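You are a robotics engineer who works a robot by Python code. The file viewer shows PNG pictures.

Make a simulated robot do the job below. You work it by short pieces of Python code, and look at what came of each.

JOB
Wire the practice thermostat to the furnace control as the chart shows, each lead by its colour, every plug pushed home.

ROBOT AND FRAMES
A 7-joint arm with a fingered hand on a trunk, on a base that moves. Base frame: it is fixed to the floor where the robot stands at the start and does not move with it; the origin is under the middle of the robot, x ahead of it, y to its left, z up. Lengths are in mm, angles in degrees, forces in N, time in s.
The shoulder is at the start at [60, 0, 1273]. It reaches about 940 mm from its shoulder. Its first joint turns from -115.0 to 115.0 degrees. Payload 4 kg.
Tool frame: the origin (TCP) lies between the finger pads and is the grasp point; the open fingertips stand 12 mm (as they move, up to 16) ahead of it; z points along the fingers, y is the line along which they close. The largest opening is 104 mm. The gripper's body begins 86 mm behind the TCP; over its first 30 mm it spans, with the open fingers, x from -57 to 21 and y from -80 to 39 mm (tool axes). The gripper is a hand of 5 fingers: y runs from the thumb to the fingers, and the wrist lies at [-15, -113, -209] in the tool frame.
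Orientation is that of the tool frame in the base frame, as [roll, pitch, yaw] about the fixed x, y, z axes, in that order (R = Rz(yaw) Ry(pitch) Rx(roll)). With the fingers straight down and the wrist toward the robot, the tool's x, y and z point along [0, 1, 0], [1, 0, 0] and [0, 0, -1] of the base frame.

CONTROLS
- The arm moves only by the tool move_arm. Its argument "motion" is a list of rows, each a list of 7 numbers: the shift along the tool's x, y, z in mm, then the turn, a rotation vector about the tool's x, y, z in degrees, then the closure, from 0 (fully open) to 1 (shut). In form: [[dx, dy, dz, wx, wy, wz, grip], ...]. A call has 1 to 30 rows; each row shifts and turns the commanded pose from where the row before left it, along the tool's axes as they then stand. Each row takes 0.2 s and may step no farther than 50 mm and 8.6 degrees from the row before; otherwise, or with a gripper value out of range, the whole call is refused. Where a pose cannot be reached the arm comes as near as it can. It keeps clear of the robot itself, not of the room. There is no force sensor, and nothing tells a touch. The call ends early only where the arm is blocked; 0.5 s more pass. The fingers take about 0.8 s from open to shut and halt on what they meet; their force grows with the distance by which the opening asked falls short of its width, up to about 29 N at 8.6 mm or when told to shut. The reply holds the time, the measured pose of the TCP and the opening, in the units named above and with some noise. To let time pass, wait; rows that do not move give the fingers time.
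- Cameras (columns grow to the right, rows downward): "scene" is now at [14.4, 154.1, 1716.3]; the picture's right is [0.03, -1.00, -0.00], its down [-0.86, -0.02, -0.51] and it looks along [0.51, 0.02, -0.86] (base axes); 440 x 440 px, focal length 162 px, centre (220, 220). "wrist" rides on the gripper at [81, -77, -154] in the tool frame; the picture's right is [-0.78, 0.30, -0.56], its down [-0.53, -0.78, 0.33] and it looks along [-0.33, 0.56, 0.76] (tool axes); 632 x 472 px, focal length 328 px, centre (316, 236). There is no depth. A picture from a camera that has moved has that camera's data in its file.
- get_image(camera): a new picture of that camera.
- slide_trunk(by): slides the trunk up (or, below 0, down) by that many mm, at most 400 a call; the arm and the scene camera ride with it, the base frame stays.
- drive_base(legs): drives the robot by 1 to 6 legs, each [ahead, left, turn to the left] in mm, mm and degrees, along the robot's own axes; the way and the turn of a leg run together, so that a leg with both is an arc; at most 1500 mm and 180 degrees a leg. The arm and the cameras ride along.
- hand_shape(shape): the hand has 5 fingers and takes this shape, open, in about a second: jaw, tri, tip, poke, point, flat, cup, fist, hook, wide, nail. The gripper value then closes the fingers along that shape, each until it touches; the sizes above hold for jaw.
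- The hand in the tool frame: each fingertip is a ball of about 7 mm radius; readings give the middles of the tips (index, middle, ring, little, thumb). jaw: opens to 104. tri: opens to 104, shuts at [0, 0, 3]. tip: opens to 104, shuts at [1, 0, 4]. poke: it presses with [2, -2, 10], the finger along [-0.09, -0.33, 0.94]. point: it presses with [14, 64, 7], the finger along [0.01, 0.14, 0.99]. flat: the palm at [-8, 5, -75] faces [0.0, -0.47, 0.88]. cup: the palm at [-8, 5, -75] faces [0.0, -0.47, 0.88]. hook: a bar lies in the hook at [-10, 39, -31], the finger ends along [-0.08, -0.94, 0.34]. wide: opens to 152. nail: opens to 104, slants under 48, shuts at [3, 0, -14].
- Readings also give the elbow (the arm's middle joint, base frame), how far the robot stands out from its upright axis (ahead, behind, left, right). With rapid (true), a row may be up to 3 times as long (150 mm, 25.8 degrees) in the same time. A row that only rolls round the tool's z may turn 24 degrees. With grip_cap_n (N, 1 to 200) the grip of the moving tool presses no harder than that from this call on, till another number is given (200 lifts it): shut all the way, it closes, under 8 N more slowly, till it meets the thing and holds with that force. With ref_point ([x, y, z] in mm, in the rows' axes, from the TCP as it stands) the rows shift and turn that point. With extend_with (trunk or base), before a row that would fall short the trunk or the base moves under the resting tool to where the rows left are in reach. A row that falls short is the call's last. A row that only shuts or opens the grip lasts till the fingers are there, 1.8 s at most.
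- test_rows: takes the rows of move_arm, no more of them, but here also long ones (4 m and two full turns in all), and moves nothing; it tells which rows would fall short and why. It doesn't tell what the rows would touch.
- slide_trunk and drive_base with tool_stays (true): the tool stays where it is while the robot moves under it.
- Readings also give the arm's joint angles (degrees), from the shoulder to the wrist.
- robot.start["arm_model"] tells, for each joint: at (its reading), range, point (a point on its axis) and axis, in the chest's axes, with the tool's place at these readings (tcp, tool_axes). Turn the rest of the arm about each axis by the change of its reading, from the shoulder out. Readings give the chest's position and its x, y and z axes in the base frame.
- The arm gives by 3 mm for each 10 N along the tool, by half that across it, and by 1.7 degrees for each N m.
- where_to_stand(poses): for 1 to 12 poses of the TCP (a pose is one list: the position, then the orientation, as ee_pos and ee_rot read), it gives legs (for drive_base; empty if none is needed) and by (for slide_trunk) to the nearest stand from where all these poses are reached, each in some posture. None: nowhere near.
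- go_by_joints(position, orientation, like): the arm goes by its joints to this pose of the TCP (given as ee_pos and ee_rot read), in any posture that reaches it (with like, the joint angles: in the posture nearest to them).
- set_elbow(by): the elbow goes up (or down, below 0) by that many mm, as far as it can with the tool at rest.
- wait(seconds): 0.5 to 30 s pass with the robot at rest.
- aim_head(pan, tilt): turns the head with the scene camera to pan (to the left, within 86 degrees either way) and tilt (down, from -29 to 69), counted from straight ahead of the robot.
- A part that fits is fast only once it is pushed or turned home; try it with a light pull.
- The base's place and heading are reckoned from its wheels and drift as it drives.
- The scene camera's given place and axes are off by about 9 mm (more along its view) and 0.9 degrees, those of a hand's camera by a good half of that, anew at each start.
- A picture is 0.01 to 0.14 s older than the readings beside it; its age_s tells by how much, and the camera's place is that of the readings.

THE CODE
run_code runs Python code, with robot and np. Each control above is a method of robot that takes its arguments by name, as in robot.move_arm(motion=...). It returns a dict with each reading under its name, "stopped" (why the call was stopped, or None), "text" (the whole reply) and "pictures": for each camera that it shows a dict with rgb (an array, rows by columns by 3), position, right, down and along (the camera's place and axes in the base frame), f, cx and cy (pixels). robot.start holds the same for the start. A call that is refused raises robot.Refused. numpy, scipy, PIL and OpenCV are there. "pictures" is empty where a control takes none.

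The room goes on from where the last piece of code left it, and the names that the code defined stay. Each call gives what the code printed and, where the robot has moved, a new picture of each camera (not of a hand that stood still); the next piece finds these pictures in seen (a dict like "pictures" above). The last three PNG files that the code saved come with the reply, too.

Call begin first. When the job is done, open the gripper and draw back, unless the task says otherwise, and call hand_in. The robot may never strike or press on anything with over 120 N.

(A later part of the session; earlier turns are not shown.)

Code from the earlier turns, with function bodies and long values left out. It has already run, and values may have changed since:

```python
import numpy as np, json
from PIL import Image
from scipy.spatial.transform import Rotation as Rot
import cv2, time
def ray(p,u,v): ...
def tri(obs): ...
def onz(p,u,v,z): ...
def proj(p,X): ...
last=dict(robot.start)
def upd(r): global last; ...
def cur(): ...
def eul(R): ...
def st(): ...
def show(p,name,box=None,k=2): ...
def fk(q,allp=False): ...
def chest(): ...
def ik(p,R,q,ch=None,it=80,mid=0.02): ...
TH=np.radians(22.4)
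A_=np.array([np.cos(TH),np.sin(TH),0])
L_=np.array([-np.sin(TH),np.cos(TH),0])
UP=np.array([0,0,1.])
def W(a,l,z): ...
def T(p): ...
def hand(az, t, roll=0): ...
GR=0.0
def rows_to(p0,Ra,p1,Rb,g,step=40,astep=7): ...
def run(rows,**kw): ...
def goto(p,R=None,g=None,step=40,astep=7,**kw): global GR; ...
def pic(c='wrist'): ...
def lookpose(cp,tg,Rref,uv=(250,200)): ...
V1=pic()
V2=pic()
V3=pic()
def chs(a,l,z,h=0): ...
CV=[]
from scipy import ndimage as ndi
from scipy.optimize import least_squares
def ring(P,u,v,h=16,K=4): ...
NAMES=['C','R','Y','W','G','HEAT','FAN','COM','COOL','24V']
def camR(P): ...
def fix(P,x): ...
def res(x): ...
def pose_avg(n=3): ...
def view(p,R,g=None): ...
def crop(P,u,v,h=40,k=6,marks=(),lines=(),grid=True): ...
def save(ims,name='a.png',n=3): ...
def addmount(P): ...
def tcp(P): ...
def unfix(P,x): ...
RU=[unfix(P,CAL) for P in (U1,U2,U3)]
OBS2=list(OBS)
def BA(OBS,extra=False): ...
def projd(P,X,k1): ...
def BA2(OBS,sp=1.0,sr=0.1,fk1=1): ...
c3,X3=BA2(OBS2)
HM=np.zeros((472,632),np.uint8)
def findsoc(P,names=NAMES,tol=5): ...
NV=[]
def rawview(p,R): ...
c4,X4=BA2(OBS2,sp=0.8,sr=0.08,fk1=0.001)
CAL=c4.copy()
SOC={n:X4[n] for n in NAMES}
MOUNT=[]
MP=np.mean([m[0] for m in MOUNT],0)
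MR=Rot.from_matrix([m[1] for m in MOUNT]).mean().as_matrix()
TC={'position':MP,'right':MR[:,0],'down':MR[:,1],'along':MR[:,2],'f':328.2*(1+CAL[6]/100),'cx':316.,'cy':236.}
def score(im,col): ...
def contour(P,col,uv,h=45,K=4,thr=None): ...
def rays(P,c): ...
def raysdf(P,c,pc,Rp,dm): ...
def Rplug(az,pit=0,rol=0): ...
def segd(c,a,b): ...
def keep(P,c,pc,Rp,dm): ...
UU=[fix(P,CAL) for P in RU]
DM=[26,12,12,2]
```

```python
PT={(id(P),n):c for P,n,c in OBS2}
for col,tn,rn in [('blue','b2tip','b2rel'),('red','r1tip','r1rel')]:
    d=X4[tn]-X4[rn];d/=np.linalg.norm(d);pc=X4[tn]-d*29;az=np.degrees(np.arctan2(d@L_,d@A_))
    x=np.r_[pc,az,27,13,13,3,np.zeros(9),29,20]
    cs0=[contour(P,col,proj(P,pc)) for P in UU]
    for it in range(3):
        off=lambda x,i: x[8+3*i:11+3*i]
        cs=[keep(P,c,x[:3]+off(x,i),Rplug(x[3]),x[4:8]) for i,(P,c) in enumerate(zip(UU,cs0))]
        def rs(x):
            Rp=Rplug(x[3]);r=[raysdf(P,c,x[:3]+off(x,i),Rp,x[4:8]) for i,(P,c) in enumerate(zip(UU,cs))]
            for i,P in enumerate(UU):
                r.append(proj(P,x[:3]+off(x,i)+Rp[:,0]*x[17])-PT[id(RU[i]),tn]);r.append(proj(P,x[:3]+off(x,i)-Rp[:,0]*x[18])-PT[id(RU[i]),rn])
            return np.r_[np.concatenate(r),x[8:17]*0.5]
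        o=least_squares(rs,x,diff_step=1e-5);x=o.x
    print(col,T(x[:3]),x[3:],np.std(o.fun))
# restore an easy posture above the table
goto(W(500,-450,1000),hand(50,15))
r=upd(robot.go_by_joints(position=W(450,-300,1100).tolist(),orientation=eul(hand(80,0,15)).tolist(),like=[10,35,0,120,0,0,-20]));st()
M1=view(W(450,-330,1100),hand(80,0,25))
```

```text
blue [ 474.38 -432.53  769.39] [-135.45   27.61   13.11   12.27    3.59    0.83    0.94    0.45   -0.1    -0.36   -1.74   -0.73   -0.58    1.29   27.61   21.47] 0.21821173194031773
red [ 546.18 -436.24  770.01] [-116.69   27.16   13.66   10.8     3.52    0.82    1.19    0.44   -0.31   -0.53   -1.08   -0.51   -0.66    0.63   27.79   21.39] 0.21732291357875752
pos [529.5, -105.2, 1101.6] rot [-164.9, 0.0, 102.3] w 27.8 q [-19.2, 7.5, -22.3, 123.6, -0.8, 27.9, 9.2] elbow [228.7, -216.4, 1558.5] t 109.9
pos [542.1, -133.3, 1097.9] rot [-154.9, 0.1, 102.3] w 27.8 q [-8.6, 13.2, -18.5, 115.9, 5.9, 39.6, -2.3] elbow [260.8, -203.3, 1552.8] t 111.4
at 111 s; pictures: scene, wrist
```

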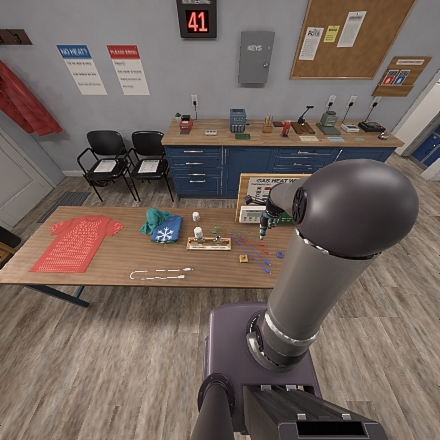

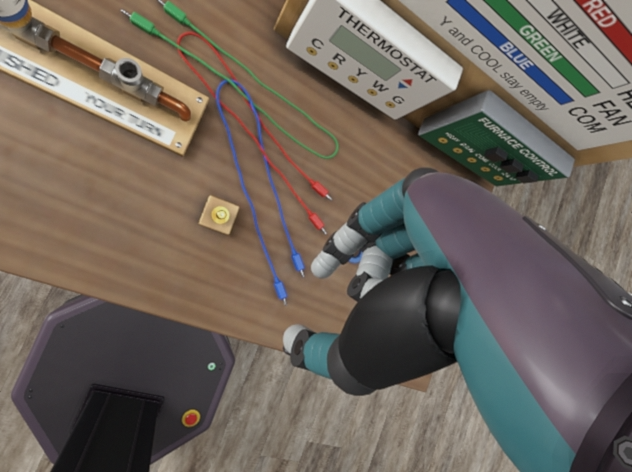

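```python
def lsq(f,x,h=0.03,**kw):
    def J(x):
        f0=f(x);return np.column_stack([(f(x+h*e)-f0)/h for e in np.eye(len(x))])
    return least_squares(f,x,jac=J,max_nfev=40,**kw)
o=lsq(rs,x);x=o.x;print(col,T(x[:3]),x[3:],np.std(o.fun))
def ortho(Ps,l0=450,l1=-850,a0=850,a1=280,z=763,k=1.3):
    l,a=np.meshgrid(np.arange(l0,l1,-1/k),np.arange(a0,a1,-1/k));X=a[...,None]*A_+l[...,None]*L_+z*UP
    out=np.zeros(l.shape+(3,),np.uint8);best=np.full(l.shape,1e9)
    for P in Ps:
        d=X-P['position'];zz=d@P['along'];u=(P['cx']+P['f']*(d@P['right'])/zz).astype(np.float32);v=(P['cy']+P['f']*(d@P['down'])/zz).astype(np.float32)
        ok=(zz>10)&(u>0)&(u<631)&(v>0)&(v<471);ok&=cv2.remap(HM,u,v,cv2.INTER_NEAREST)==0
        c=np.linalg.norm(d[...,:2],axis=2);ok&=c<best;best[ok]=c[ok];out[ok]=cv2.remap(P['rgb'],u,v,cv2.INTER_CUBIC)[ok]
    for L in range(int(l1//100+1)*100,l0,100):
        xx=int((l0-L)*k);cv2.line(out,(xx,0),(xx,12),(255,255,0),1);cv2.putText(out,str(L),(xx-14,26),0,0.45,(255,255,0),1)
        for Aa in range(int(a1//100+1)*100,a0,100): cv2.drawMarker(out,(xx,int((a0-Aa)*k)),(255,255,0),cv2.MARKER_CROSS,7,1)
    for Aa in range(int(a1//100+1)*100,a0,100): cv2.putText(out,str(Aa),(2,int((a0-Aa)*k)+4),0,0.45,(255,255,0),1)
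    return out
M2=view(W(450,-680,1100),hand(80,0,25))
goto(W(450,-300,1100))
M3=view(W(450,-80,1100),hand(80,0,25))
M4=view(W(350,120,1100),hand(90,0,20))
Image.fromarray(ortho([M1,M2,M3,M4])).save('a.png')
```

```text
red [ 546.18 -436.24  770.01] [-116.69   27.16   13.66   10.8     3.52    0.82    1.19    0.44   -0.31   -0.53   -1.08   -0.51   -0.66    0.63   27.79   21.39] 0.21732291357875752
off by [ 2.43 -3.99 -2.7 ] 0.17325543476924873
pos [677.3, -461.5, 1097.2] rot [-155.1, 0.0, 102.5] w 27.8 q [36.8, 39.0, -20.0, 78.7, 24.4, 56.9, -52.9] elbow [407.2, -296.8, 1486.1] t 115.1
off by [-0.17  3.88  2.8 ] 0.1414213472624252
off by [ 0.97 -0.92  3.4 ] 0.14142134726242384
pos [447.4, 97.1, 1103.4] rot [-155.1, -0.3, 102.4] w 27.8 q [-38.9, 19.9, -11.2, 105.5, -5.0, 45.6, 42.7] elbow [248.6, -140.7, 1542.5] t 120.5
off by [-3.26 -2.12 -5.  ] 0.37402560856102535
pos [274.5, 242.2, 1095.0] rot [-159.7, 0.1, 112.4] w 27.8 q [-64.4, 28.5, -6.0, 94.2, -15.2, 49.9, 69.2] elbow [199.3, -77.4, 1520.4] t 122.7
at 123 s; pictures: scene, wrist, a.png
```

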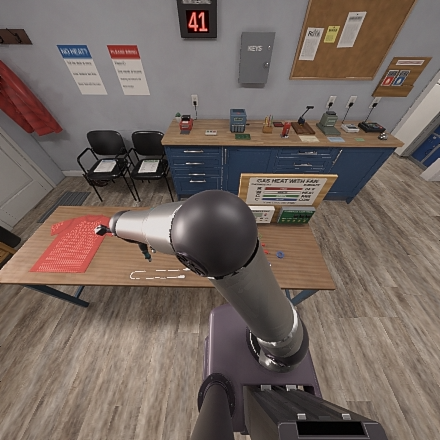

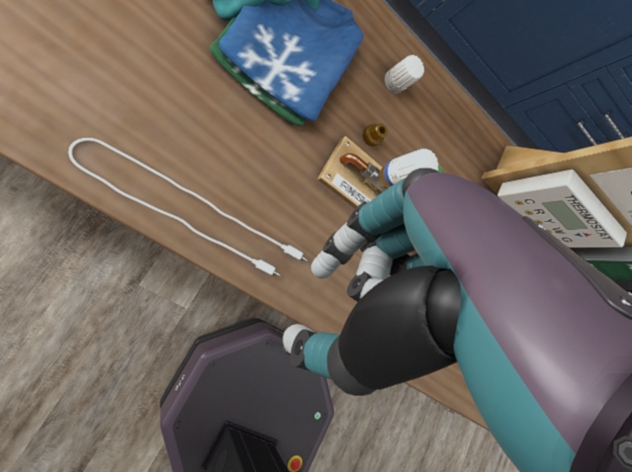

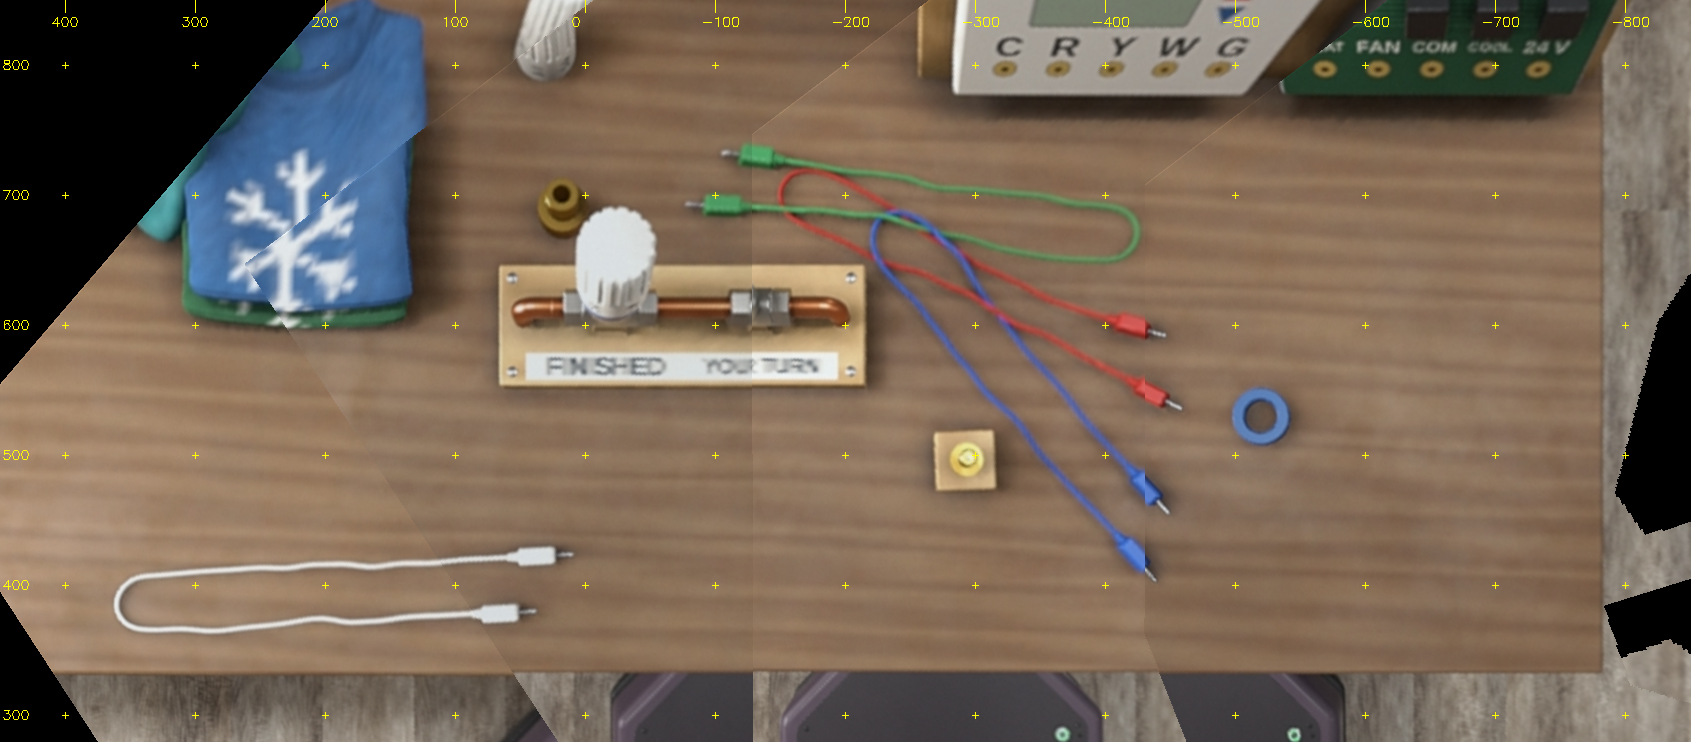

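```python
Sx=pic('scene');cp=Sx['position'];print(T(cp))
tg=W(290,-130,1400);d=(tg-cp)/np.linalg.norm(tg-cp)
y=d;x=L_-y*(y@L_);x/=np.linalg.norm(x);R=np.column_stack([x,y,np.cross(x,y)])
print(eul(R),ik(tg,R,last['joint angles'])[:3])
tg=W(330,-100,1300);d=(tg-cp)/np.linalg.norm(tg-cp)
x=L_.copy();z=np.cross(x,d);z/=np.linalg.norm(z);print(T(z))
for R in [np.column_stack([x,np.cross(z,x),z]),np.column_stack([x,np.cross(-z,x),-z])]:
    for q0 in [last['joint angles'],[60,60,60,120,0,0,0]]:
        q,e,m,Pj=ik(tg,R,q0);print(q.round(),e,m,T(Pj[3]),T(Pj[5]))
```

```text
[  48.37 -144.54 1669.1 ]
[-131.94   -1.71  113.94] (array([-32.95,  -3.91,  -6.03,  83.64,   6.45, 109.27,  27.72]), np.float64(1.317586168996497e-13), np.float64(5.731215525333411))
[-0.8  -0.   -0.61]
[-29.   7.  -2.  90.   8.  97.  28.] 1.3077620973608545e-13 18.194138384751994 [ 119.89 -276.37 1560.23] [ 427.5  -114.99 1517.03]
[28. 13. 66. 90. -2. 96. 39.] 5.931375386417344e-13 18.726322596429426 [ 156.31 -333.32 1553.38] [ 427.5  -114.98 1517.03]
[-112.  112.  -64.  138.  -59.   73.  172.] 176.24549140773826 0.0 [ -40.68    0.95 1079.18] [ 261.13 -176.28 1084.98]
[  31.  125.   70.  135. -113.  -83. -109.] 3.663482156668169e-13 17.010957801420545 [ 333.49 -442.91 1013.54] [ 232.53 -115.01 1082.97]
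at 123 s; pictures: none, as the robot has not moved
```

```python
def look():
    # picture whose camera pose is the mean of the camera's and the TCP's readings
    upd(robot.wait(seconds=0.5));P=fix(pic(),CAL);p1,R1=P['pose'];p2,R2=tcp(P)
    R=Rot.from_matrix([R1,R2]).mean([0.25,0.75]).as_matrix();p=0.4*p1+0.6*p2
    P['position']=p+R@MP;P['right'],P['down'],P['along']=(R@MR).T;P['pose']=(p,R);P['ft']=np.array(last['fingertips']);P['w']=last['width']
    return P
def rel(P,p,R=None,g=None,step=20,astep=5,**kw):
    global GR
    p0,Ra=P['pose']
    if g is not None: GR=g
    return run(rows_to(p0,Ra,np.array(p,float),Ra if R is None else R,GR,step,astep),**kw)
def dmove(d,g=None,step=10,**kw):
    p0,Ra=cur();return rel({'pose':(p0,Ra)},p0+W(*d),None,g,step,**kw)
def info(P):
    p,R=P['pose'];x=T(R[:,0]);y=T(R[:,1]);print('tcp',T(p),'az %.1f t %.1f roll %.1f'%(np.degrees(np.arctan2(y[0],-y[1])),np.degrees(np.arcsin(x[2])),np.degrees(np.arcsin(y[2]))),'w',P['w'],'ft',P['ft'][[0,4]].tolist(),'q',last['joint angles'],'elb',T(np.array(last['elbow'])).round())
goto(W(560,-170,1020),hand(84,35))
goto(W(720,-180,850),hand(84,35))
Ga=look();info(Ga)
dmove((0,0,-30));Gb=look();info(Gb)
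dmove((-30,0,0));Gc=look();info(Gc)
Image.fromarray(np.hstack([c['rgb'] for c in (Ga,Gb,Gc)])).save('a.png')
```

```text
off by [2.07 3.27 2.6 ] 0.4097885867641412
off by [1.13 4.15 1.9 ] 0.1000000000000005
tcp [ 721.69 -177.19  851.56] az 84.1 t 35.0 roll -0.1 w 27.8 ft [[0.2, 22.6, 4.1], [-0.2, -23.6, 4.0]] q [19.9, 77.2, 29.5, 77.7, -50.0, -10.6, 49.0] elb [ 406. -411. 1290.]
tcp [ 719.35 -178.67  821.81] az 84.1 t 35.0 roll -0.1 w 27.8 ft [[0.2, 22.6, 4.1], [-0.2, -23.6, 4.0]] q [19.4, 81.0, 28.7, 75.3, -50.2, -12.2, 48.0] elb [ 413. -408. 1264.]
tcp [ 689.02 -177.15  822.16] az 84.1 t 35.0 roll -0.1 w 27.8 ft [[0.2, 22.6, 4.1], [-0.2, -23.6, 4.0]] q [17.4, 77.7, 23.6, 82.1, -43.6, -18.3, 45.4] elb [ 410. -401. 1286.]
at 132 s; pictures: scene, wrist, a.png
```

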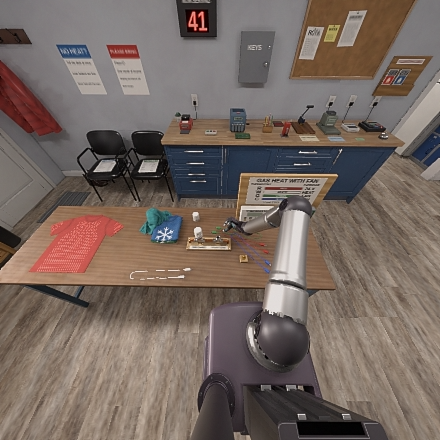

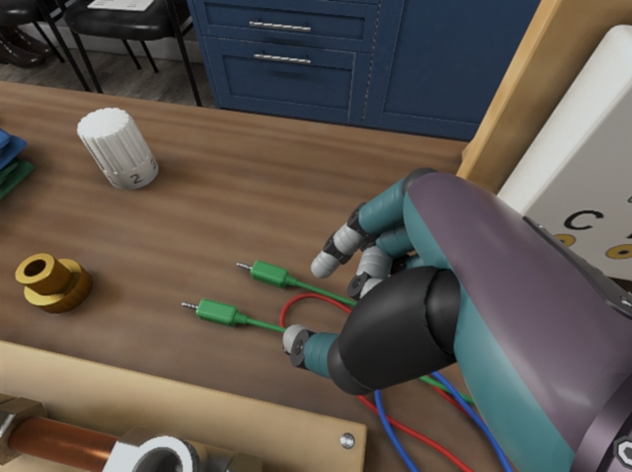

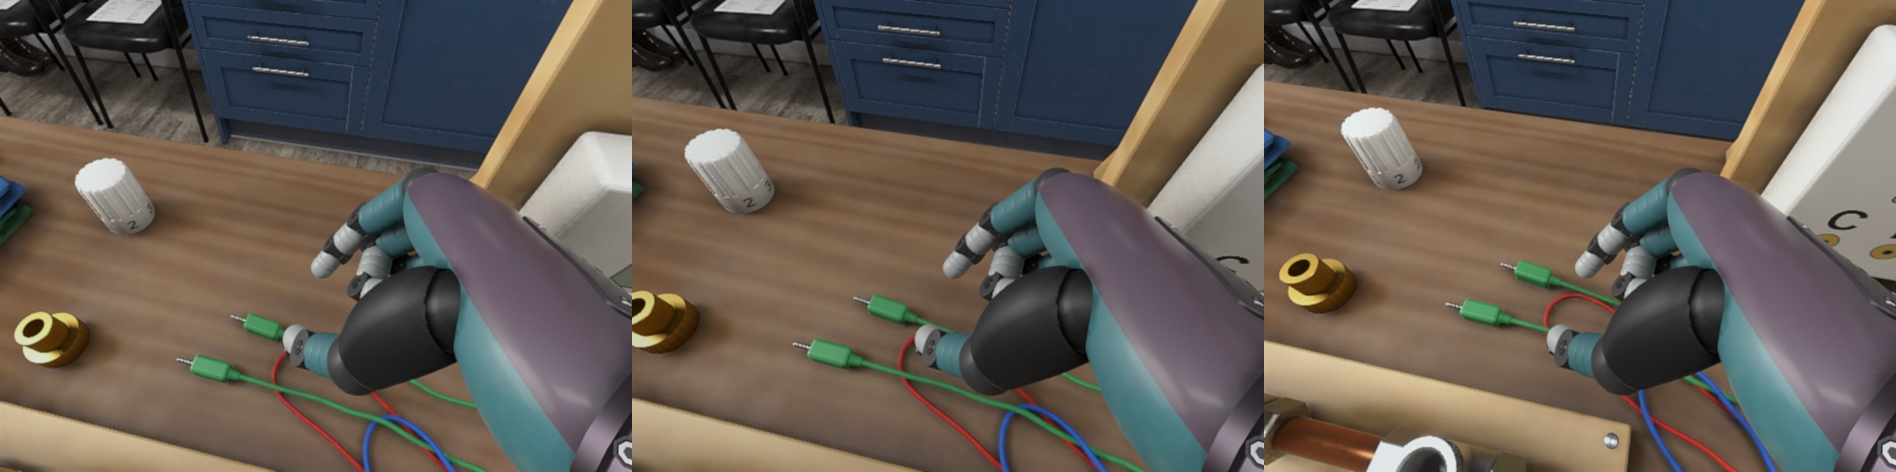

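```python
DM=[27,13,13,3.2];TIP=29.0;ZP=768.0
def contour(P,col,uv,h=45,K=4,thr=None):
    u0,v0=int(uv[0]),int(uv[1])
    im=cv2.getRectSubPix(P['rgb'],(2*h+1,2*h+1),(u0,v0));im=cv2.resize(im,None,fx=K,fy=K,interpolation=cv2.INTER_CUBIC)
    s=ndi.gaussian_filter(score(im,col),1.5)
    if thr is None: thr={'blue':40,'red':55,'green':20,'white':130}[col]
    m=ndi.binary_fill_holes(s>thr);lab,n=ndi.label(m)
    dt=ndi.distance_transform_edt(m);yy,xx=np.nonzero(dt>4*K);j=np.argmin(np.hypot(xx-(h+.5)*K,yy-(h+.5)*K));i=lab[yy[j],xx[j]]
    cs,_=cv2.findContours((lab==i).astype(np.uint8),cv2.RETR_EXTERNAL,cv2.CHAIN_APPROX_NONE);c=max(cs,key=len)[::4,0,:].astype(float)
    c=c[(c.min(1)>2)&(c.max(1)<(2*h+1)*K-3)]
    return np.array([u0-h,v0-h])+(c+.5)/K-.5
def outline(P,pc,Rp,dm=None):
    dm=dm or DM;hb=np.array(dm[:3])/2-dm[3]
    S=np.random.RandomState(0).randn(150,3);S/=np.linalg.norm(S,axis=1)[:,None]
    X=np.concatenate([np.array([a,b,c])*hb+S*dm[3] for a in(-1,1) for b in(-1,1) for c in(-1,1)])
    d=pc+X@Rp.T-P['position'];uv=np.c_[P['cx']+P['f']*(d@P['right'])/(d@P['along']),P['cy']+P['f']*(d@P['down'])/(d@P['along'])]
    H=cv2.convexHull(uv.astype(np.float32))[:,0]
    L=[(H[i],H[i-1]) for i in range(len(H))]
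    L.append((proj(P,pc+Rp[:,0]*dm[0]/2),proj(P,pc+Rp[:,0]*TIP)));L.append((proj(P,pc-Rp[:,0]*dm[0]/2),proj(P,pc-Rp[:,0]*21)))
    return L
def fitflat(P,col,al,az,z=None,thr=None):
    z=z or ZP;pc=W(al[0],al[1],z);c0=contour(P,col,proj(P,pc),thr=thr);x=np.array([al[0],al[1],az],float)
    for it in range(4):
        c=keep(P,c0,W(x[0],x[1],z),Rplug(x[2]),DM) if it else c0[np.abs(raysdf(P,c0,pc,Rplug(az),DM))<6]
        o=lsq(lambda x:raysdf(P,c,W(x[0],x[1],z),Rplug(x[2]),DM),x,loss='soft_l1',f_scale=0.3);x=o.x
    pc=W(x[0],x[1],z);print('fit',col,x,'n',len(c),'mean %.2f sd %.2f'%(o.fun.mean(),o.fun.std()))
    return x,crop(P,*proj(P,pc),h=40,k=5,lines=outline(P,pc,Rplug(x[2])))
ims=[]
for al,az in [((731,-132),84),((693,-105),89)]:
    for P in (Ga,Gb,Gc):
        x,im=fitflat(P,'green',al,az);ims.append(im)
save(ims)
```

```text
fit green [ 727.94 -133.14   83.26] n 73 mean -0.38 sd 0.21
fit green [ 727.68 -133.42   83.07] n 79 mean -0.41 sd 0.21
fit green [ 726.97 -133.13   82.76] n 74 mean -0.32 sd 0.20
fit green [ 690.46 -105.67   87.7 ] n 83 mean -0.33 sd 0.18
fit green [ 690.3  -106.04   87.56] n 92 mean -0.39 sd 0.21
fit green [ 689.6  -105.6    88.11] n 83 mean -0.40 sd 0.26
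at 132 s; pictures: a.png
```

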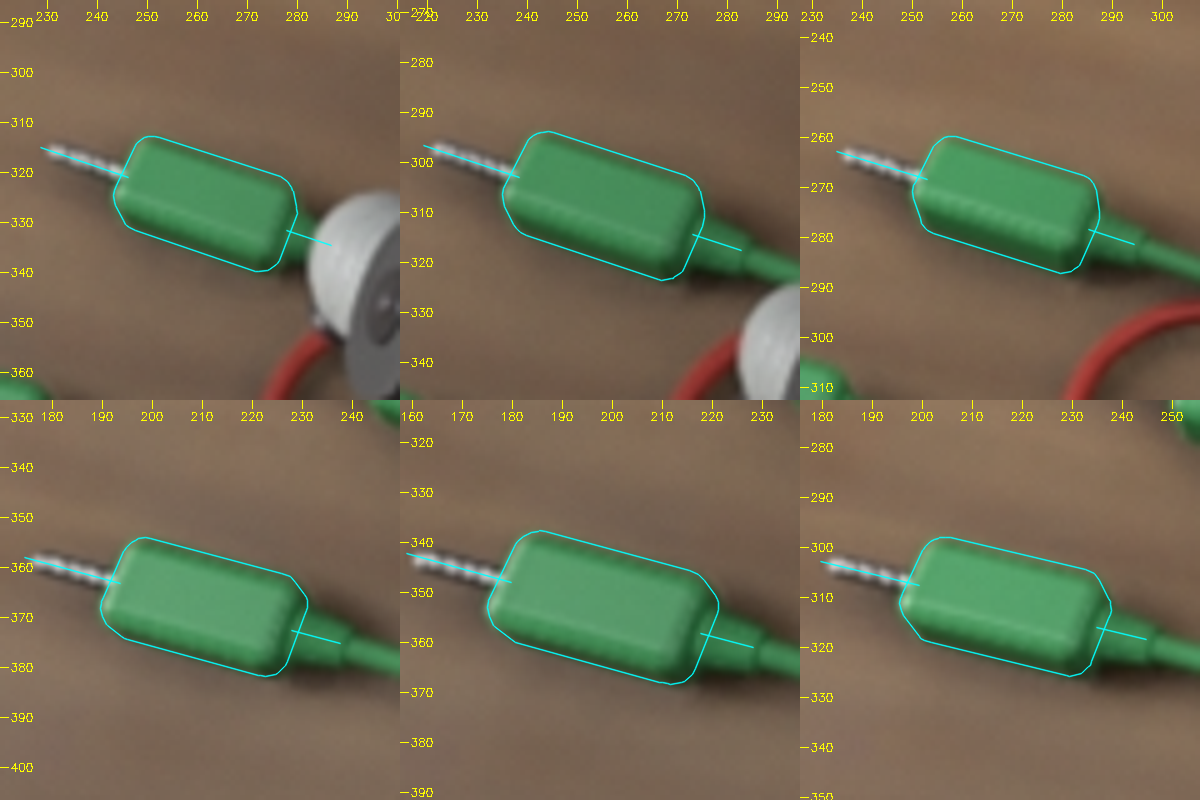

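```python
DM=[26.2,12.2,12.2,2.8];TIP=28.0;FM=np.array([0,0,3.5])
x,im=fitflat(Gc,'green',(727,-133),83)
Rg=hand(x[2],35)
rel(Gc,W(x[0],x[1],795)-Rg@FM,Rg,g=0.72);P=look();info(P)
x,im1=fitflat(P,'green',x[:2],x[2])
Rg=hand(x[2],35)
rel(P,W(x[0],x[1],775)-Rg@FM,Rg,step=8);P=look();info(P)
x,im2=fitflat(P,'green',x[:2],x[2]);p,R=P['pose'];print('plug in tool',R.T@(W(x[0],x[1],ZP)-p),T(p+R@FM))
save([im1,im2,crop(P,305,300,h=50,k=4)])
```

```text
fit green [ 727.01 -132.9    82.46] n 74 mean 0.07 sd 0.20
tcp [ 726.53 -136.56  796.37] az 82.6 t 35.1 roll 0.1 w 27.2 ft [[0.2, 22.6, 4.1], [-0.2, -23.6, 4.0]] q [10.2, 83.7, 23.0, 70.7, -38.9, -15.3, 45.8] elb [ 430. -357. 1249.]
fit green [ 727.5  -132.9    81.54] n 85 mean -0.26 sd 0.78
tcp [ 727.16 -135.06  776.25] az 81.5 t 35.0 roll -0.1 w 27.2 ft [[0.2, 22.6, 4.1], [-0.2, -23.6, 4.0]] q [8.7, 86.2, 21.6, 68.3, -36.8, -16.2, 45.4] elb [ 429. -349. 1236.]
fit green [ 726.65 -132.95   82.26] n 102 mean 0.19 sd 0.15
plug in tool [-3.09 -0.8   7.91] [ 727.45 -133.08  773.39]
at 136 s; pictures: scene, wrist, a.png
```

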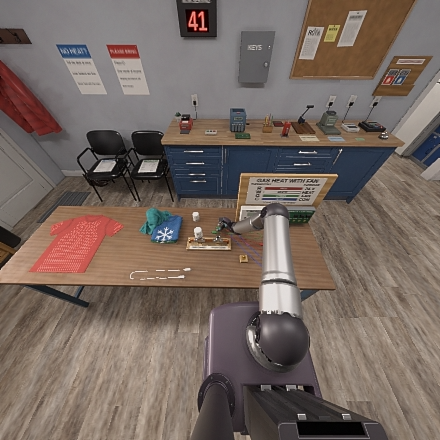

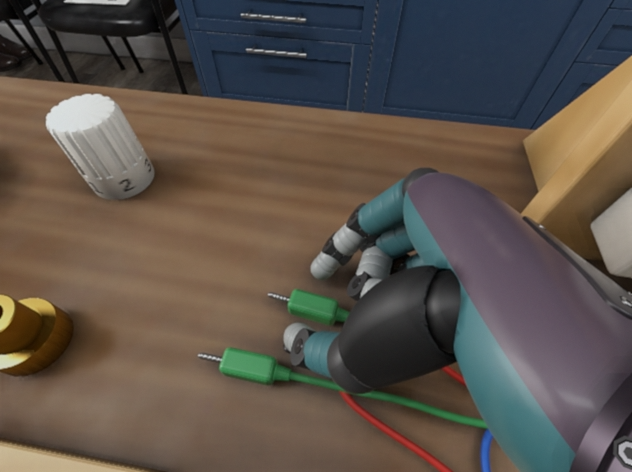

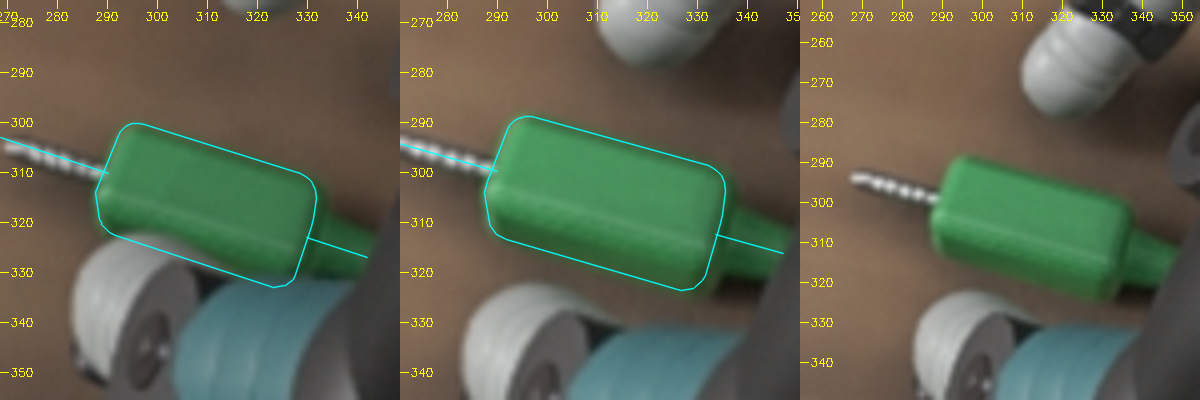

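```python
def gray(P): return cv2.cvtColor(P['rgb'],cv2.COLOR_RGB2GRAY)
def lk(P0,P1,pts,win=17):
    p1,ok,er=cv2.calcOpticalFlowPyrLK(gray(P0),gray(P1),np.float32(pts).reshape(-1,1,2),None,winSize=(win,win),maxLevel=2,criteria=(3,40,0.005))
    return p1[:,0],ok[:,0]>0
def tabshift(P0,P1,z=766):
    pts=cv2.goodFeaturesToTrack(gray(P0),200,0.01,7,mask=np.uint8(cv2.dilate(HM,np.ones((15,15),np.uint8))==0))[:,0]
    X=np.array([onz(P0,*p,z) for p in pts]);d=np.linalg.norm(X-P0['position'],axis=1);k=(d<330)&(X@A_<760)&((X-P0['position'])@P0['along']>0)
    pts,X=pts[k],X[k];p1,ok=lk(P0,P1,pts);X=X[ok];p1=p1[ok]
    def r(t):
        Q=dict(P0);Q['position']=P0['position']+t;return np.concatenate([proj(Q,x)-p for x,p in zip(X,p1)])
    return T(least_squares(r,np.zeros(3),loss='cauchy',f_scale=0.2).x)
FP=[(316,272),(345,240),(290,335),(298,348)]
P0=P
dmove((-0.7,0,-1.5))
for i in range(4):
    P=look();print(T(P['pose'][0]+P['pose'][1]@FM),tabshift(P0,P),(lk(P0,P,FP)[0]-FP).ravel(),P['ft'][[0,4]].tolist())
    if i<3: dmove((0,0,-1.5))
save([crop(P0,305,300,h=50,k=5),crop(P,305,300,h=50,k=5)])
```

```text
[ 727.52 -132.51  772.94] [-0.04  0.55 -0.96] [ 0.26 -1.38 -1.29 -1.37  0.15 -0.38 -0.02 -0.3 ] [[0.2, 22.6, 4.1], [-0.2, -23.6, 4.0]]
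[ 727.93 -132.14  772.05] [-0.15  1.09 -2.08] [-0.01 -0.23  0.04  0.01  0.05 -0.1  -0.01 -0.03] [[0.2, 22.6, 4.1], [-0.2, -23.6, 4.0]]
[ 727.85 -132.63  770.6 ] [-0.01  0.42 -0.93] [ 0.09 -0.66 -0.33 -0.36  0.1  -0.21 -0.01 -0.11] [[0.2, 22.6, 4.1], [-0.2, -23.6, 4.0]]
[ 727.76 -132.73  769.36] [-0.05  0.52 -5.24] [ 0.31 -1.94 -1.63 -1.57  0.92 -0.48 -0.06  1.18] [[0.1, 20.8, 3.6], [0.5, -21.0, 3.0]]
at 140 s; pictures: scene, wrist, a.png
```

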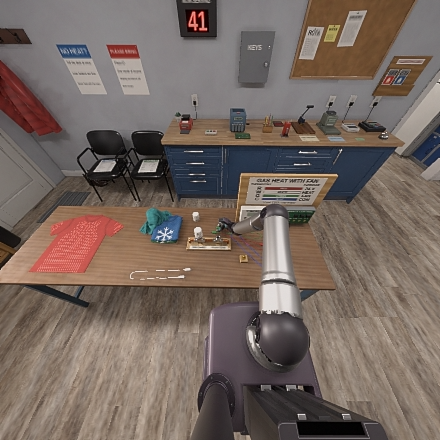

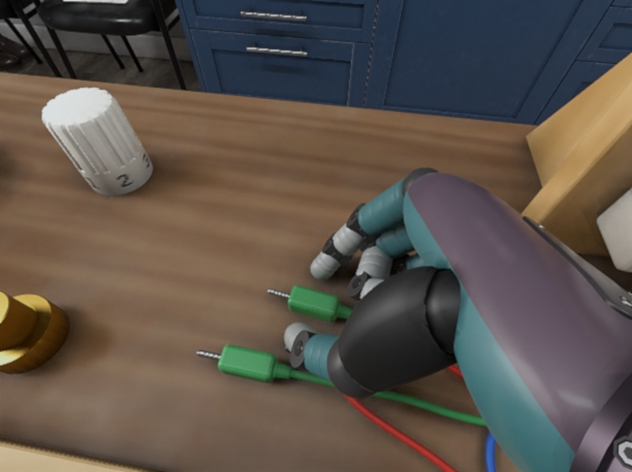

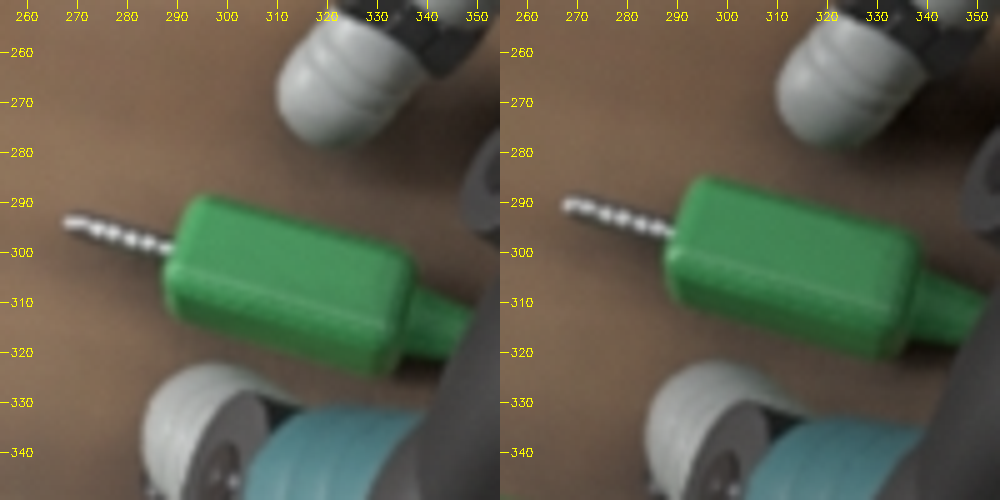

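```python
def gray(P):
    g=np.log(cv2.cvtColor(P['rgb'],cv2.COLOR_RGB2GRAY).astype(np.float32)+10);g=cv2.GaussianBlur(g,(0,0),0.7)-cv2.GaussianBlur(g,(0,0),4)
    return np.uint8(np.clip(128+g*220,0,255))
FP=[(325,255),(345,240),(290,335),(298,348),(360,285)]
print(tabshift(P0,P),(lk(P0,P,FP)[0]-FP).ravel())
P1=P
for i in range(2):
    dmove((0,0,-1.0));P=look();print(T(P['pose'][0]+P['pose'][1]@FM),tabshift(P0,P),(lk(P0,P,FP)[0]-FP).ravel(),P['ft'][[0,4]].tolist())
```

```text
[-0.13  0.44 -4.78] [-0.06  0.05 -0.06  0.04  0.71  0.13  0.07  1.65  0.14  0.35]
[ 727.73 -132.79  769.43] [-0.03  0.11 -0.78] [-0.08  0.01 -0.04  0.07  0.73 -0.19  0.21  1.09  0.13  0.29] [[0.1, 20.8, 3.6], [0.5, -21.0, 3.0]]
[ 728.59 -133.09  769.22] [ 0.16 -0.28 -4.22] [-0.08  0.04 -0.07  0.06 -0.31 -0.03 -0.37  0.13  0.05  0.07] [[0.1, 20.8, 3.6], [0.9, -23.0, 3.6]]
at 142 s; pictures: scene, wrist
```

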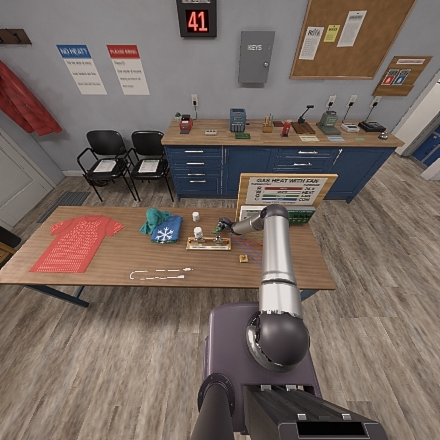

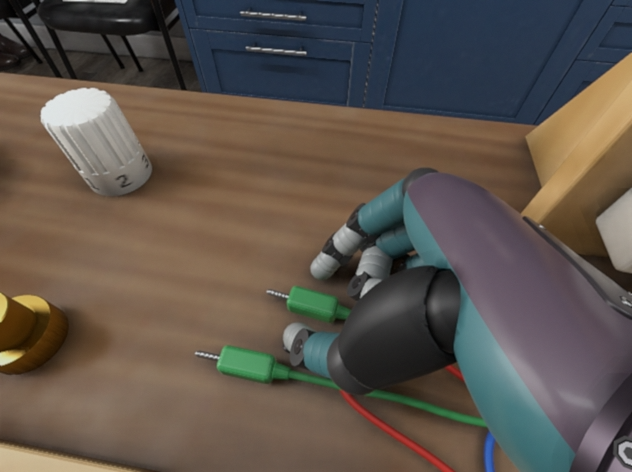

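```python
ZP=768.3
dmove((-0.8,0,2.3));P=look();info(P);print(T(P['pose'][0]+P['pose'][1]@FM));x,im0=fitflat(P,'green',x[:2],x[2]);Pa=P
GR=1.0;run([[0,0,0,0,0,0,1.0]],grip_cap_n=6);Pb=look();info(Pb)
run([[0,0,0,0,0,0,1.0]]*2,grip_cap_n=200);Pc=look();info(Pc)
save([crop(Q,305,300,h=50,k=5) for Q in (Pa,Pb,Pc)])
```

```text
tcp [ 726.46 -135.4   771.85] az 81.5 t 35.0 roll -0.2 w 30.4 ft [[0.1, 20.8, 3.6], [0.9, -23.0, 2.9]] q [8.7, 86.9, 21.7, 67.8, -36.9, -16.3, 45.4] elb [ 433. -347. 1228.]
[ 726.75 -133.41  768.98]
fit green [ 726.44 -133.98   82.37] n 103 mean 0.10 sd 0.14
tcp [ 726.11 -135.72  771.48] az 81.6 t 34.9 roll -0.2 w 8.2 ft [[1.1, 9.7, 4.3], [0.8, -13.3, 2.7]] q [8.7, 86.9, 21.6, 67.8, -36.9, -16.3, 45.3] elb [ 433. -347. 1228.]
tcp [ 726.11 -134.35  771.86] az 81.6 t 35.0 roll -0.1 w 6.3 ft [[1.1, 9.7, 4.3], [0.1, -12.4, 2.8]] q [8.6, 86.9, 21.5, 67.9, -36.7, -16.4, 45.3] elb [ 428. -348. 1231.]
at 146 s; pictures: scene, wrist, a.png
```

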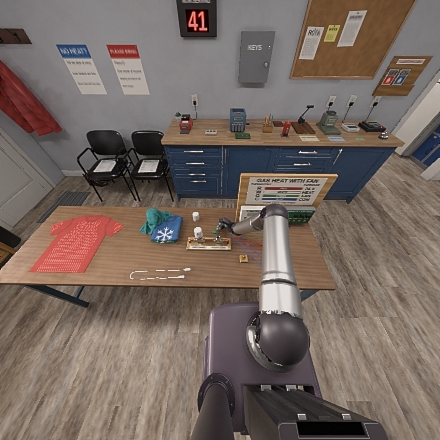

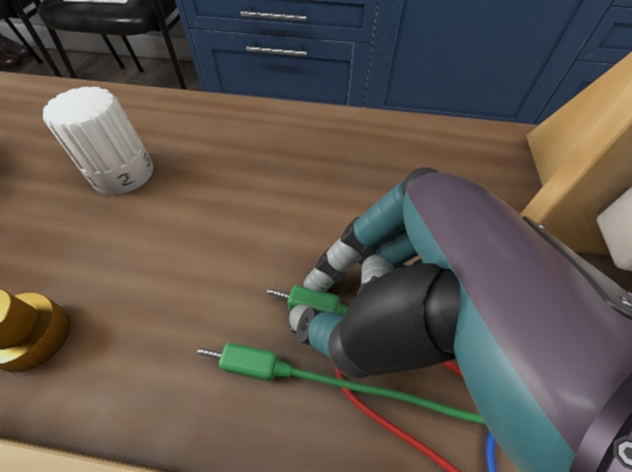

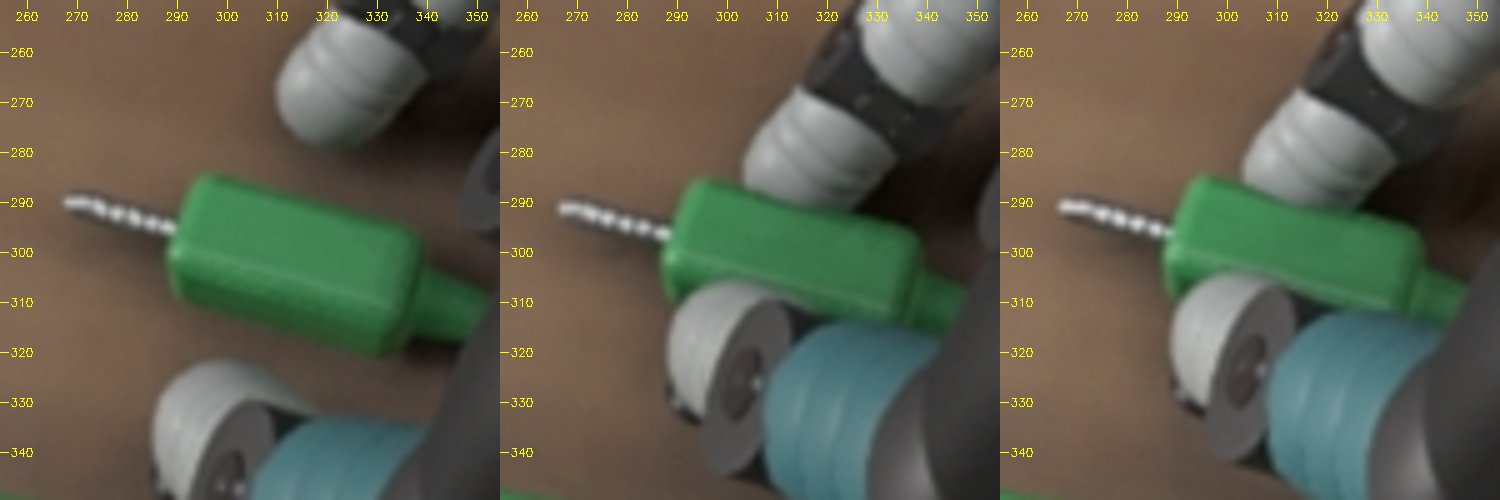

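```python
p,R=Pa['pose'];pcT=R.T@(W(x[0],x[1],ZP)-p);RpT=R.T@Rplug(x[2]);print(pcT,RpT[:,0])
dmove((0,0,40),step=8);Pd=look();info(Pd)
def inhand(P,pcT,RpT):
    p,R=P['pose'];return p+R@pcT,R@RpT
def hcrop(P,pcT=None,RpT=None,marks=(),c=(300,300),h=42,k=6):
    return crop(P,*c,h=h,k=k,lines=outline(P,*inhand(P,pcT,RpT)) if pcT is not None else (),marks=marks)
save([hcrop(Pc,pcT,RpT),hcrop(Pd,pcT,RpT),hcrop(Pd)])
```

```text
[-0.88 -0.22  3.71] [ 0.82 -0.01  0.57]
tcp [ 727.05 -133.64  811.74] az 81.6 t 35.0 roll -0.1 w 6.3 ft [[1.1, 9.7, 4.3], [0.1, -12.4, 2.8]] q [8.1, 80.9, 20.2, 72.7, -36.2, -16.0, 47.7] elb [ 424. -343. 1269.]
at 149 s; pictures: scene, wrist, a.png
```

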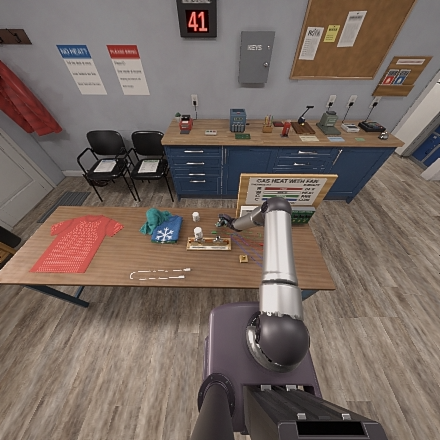

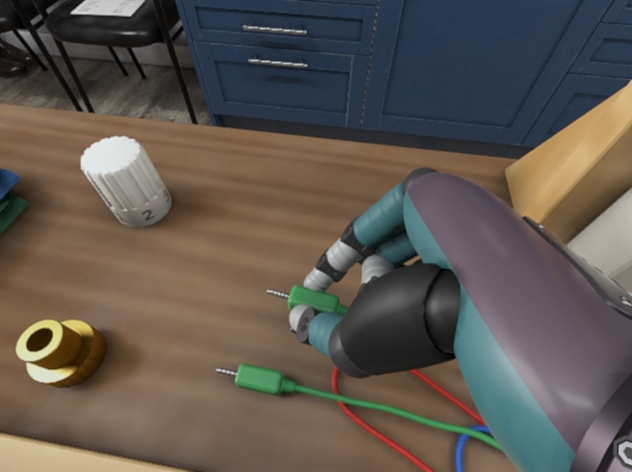

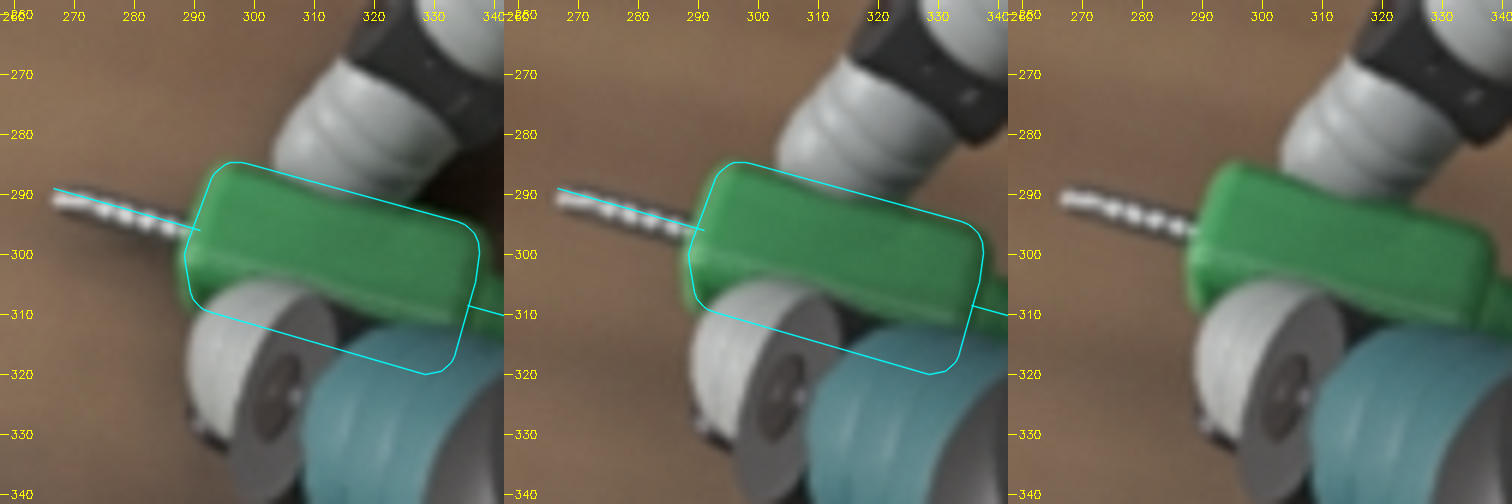

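```python
def pinfit(P,pcT,RpT,tip,base):
    # shift/turn the plug model across the view so that its pin runs through two picked pixels
    Q=dict(TC);v=pcT-MP;v/=np.linalg.norm(v)
    def f(x):
        Rp=Rot.from_rotvec(np.radians(x[3:])).as_matrix()@RpT;pc=pcT+x[:3]
        a=proj(Q,pc+Rp[:,0]*TIP);b=proj(Q,pc+Rp[:,0]*14);n=(a-b)/np.linalg.norm(a-b);n=np.array([-n[1],n[0]])
        return np.r_[(a-tip)/0.3,(b-base)@n/0.3,x[:3]/np.array([.7,1.5,.7]),x[3:]/1.5]
    x=least_squares(f,np.zeros(6)).x
    return pcT+x[:3],Rot.from_rotvec(np.radians(x[3:])).as_matrix()@RpT
pcT,RpT=pinfit(Pd,pcT,RpT,np.array([266.6,290.3]),np.array([289,296.3]));print(pcT,RpT[:,0])
def Rins(RpT):
    R=hand(0,35);v=R@RpT[:,0];ax=np.cross(v,A_);s_=np.linalg.norm(ax)
    return Rot.from_rotvec(ax/s_*np.arcsin(s_)).as_matrix()@R
def tipT(): return pcT+RpT[:,0]*TIP
def socfix(P,names=NAMES,verbose=True):
    raw=unfix(P,CAL);f=findsoc(raw,names)
    def r(t):
        Q=dict(P);Q['position']=P['position']+t;return np.r_[np.concatenate([proj(Q,SOC[n])-c for _,n,c in f])/0.15,t/0.8]
    if not f: print('no sockets');return P
    o=least_squares(r,np.zeros(3),loss='soft_l1');Q=dict(P);Q['position']=P['position']+o.x;Q['pose']=(P['pose'][0]+o.x,P['pose'][1])
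    if verbose: print('socfix',[n for _,n,c in f],T(o.x),'px %.2f'%(o.fun[:-3].std()*.15))
    return Q
def err(P,n):
    p,R=P['pose'];e=T(p+R@tipT()-SOC[n]);d=T(R@RpT[:,0]);print('tip-',n,e,'yaw %.1f pitch %.1f'%(np.degrees(d[1]),np.degrees(d[2])));return e
goto(W(670,-200,860),hand(82,35),step=25)
goto(W(660,-380,860),hand(30,35),step=25,astep=6)
Ri=Rins(RpT)
goto(SOC['G']-30*A_-Ri@tipT(),Ri,step=25,astep=6)
P=socfix(look());info(P);e=err(P,'G')
save([hcrop(P,pcT,RpT,c=(270,300),h=70,k=6,marks=[proj(P,SOC['G'])])])
```

```text
[-1.23 -0.59  3.63] [ 0.81 -0.02  0.58]
off by [-0.86 -2.31 -1.8 ] 0.49999999999998324
socfix ['Y', 'W', 'G', 'HEAT', 'FAN', 'COM', 'COOL', '24V'] [ 0.31  0.31 -0.85] px 0.20
tcp [ 696.39 -461.59  830.13] az -1.5 t 35.2 roll -0.0 w 4.0 ft [[1.3, 9.8, 5.5], [5.4, -11.9, 3.0]] q [-2.6, 74.5, -12.3, 81.7, 78.6, -28.3, 22.1] elb [ 421. -281. 1309.]
tip- G [-29.49  -1.75   0.65] yaw -0.2 pitch -0.2
at 155 s; pictures: scene, wrist, a.png
```

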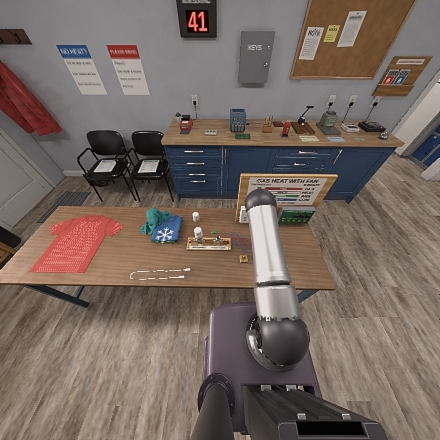

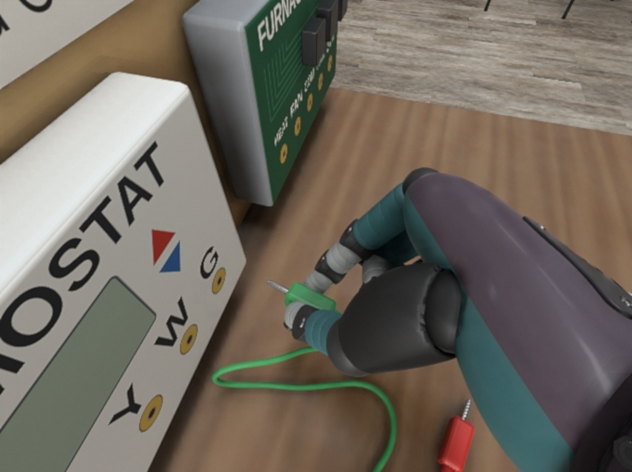

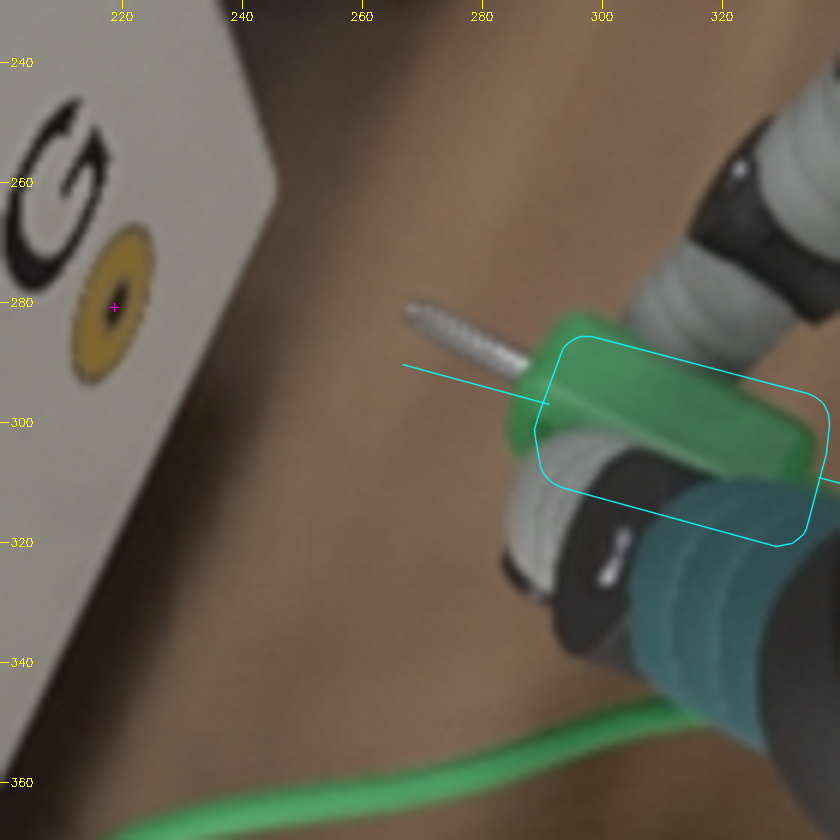

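```python
P1=look();info(P1)
run([[0,0,0,0,0,0,1.0]],grip_cap_n=10);P2=look();info(P2)
upd(robot.wait(seconds=3));P3=look();info(P3)
save([hcrop(Q,h=45,k=5) for Q in (P1,P2,P3)])
```

```text
tcp [ 696.08 -461.9   831.02] az -1.5 t 35.2 roll -0.0 w 5.0 ft [[4.1, 8.9, 4.3], [2.2, -13.5, 4.1]] q [-2.6, 74.4, -12.3, 81.7, 78.6, -28.3, 22.1] elb [ 421. -281. 1309.]
tcp [ 696.08 -461.91  831.02] az -1.5 t 35.2 roll -0.0 w 6.1 ft [[0.3, 9.4, 4.5], [2.0, -14.1, 3.5]] q [-2.6, 74.4, -12.3, 81.7, 78.6, -28.3, 22.1] elb [ 421. -281. 1309.]
tcp [ 696.08 -461.91  831.02] az -1.5 t 35.2 roll -0.0 w 4.3 ft [[1.4, 10.3, 4.5], [1.1, -12.6, 4.0]] q [-2.6, 74.4, -12.3, 81.7, 78.6, -28.3, 22.1] elb [ 421. -281. 1309.]
at 160 s; pictures: scene, wrist, a.png
```

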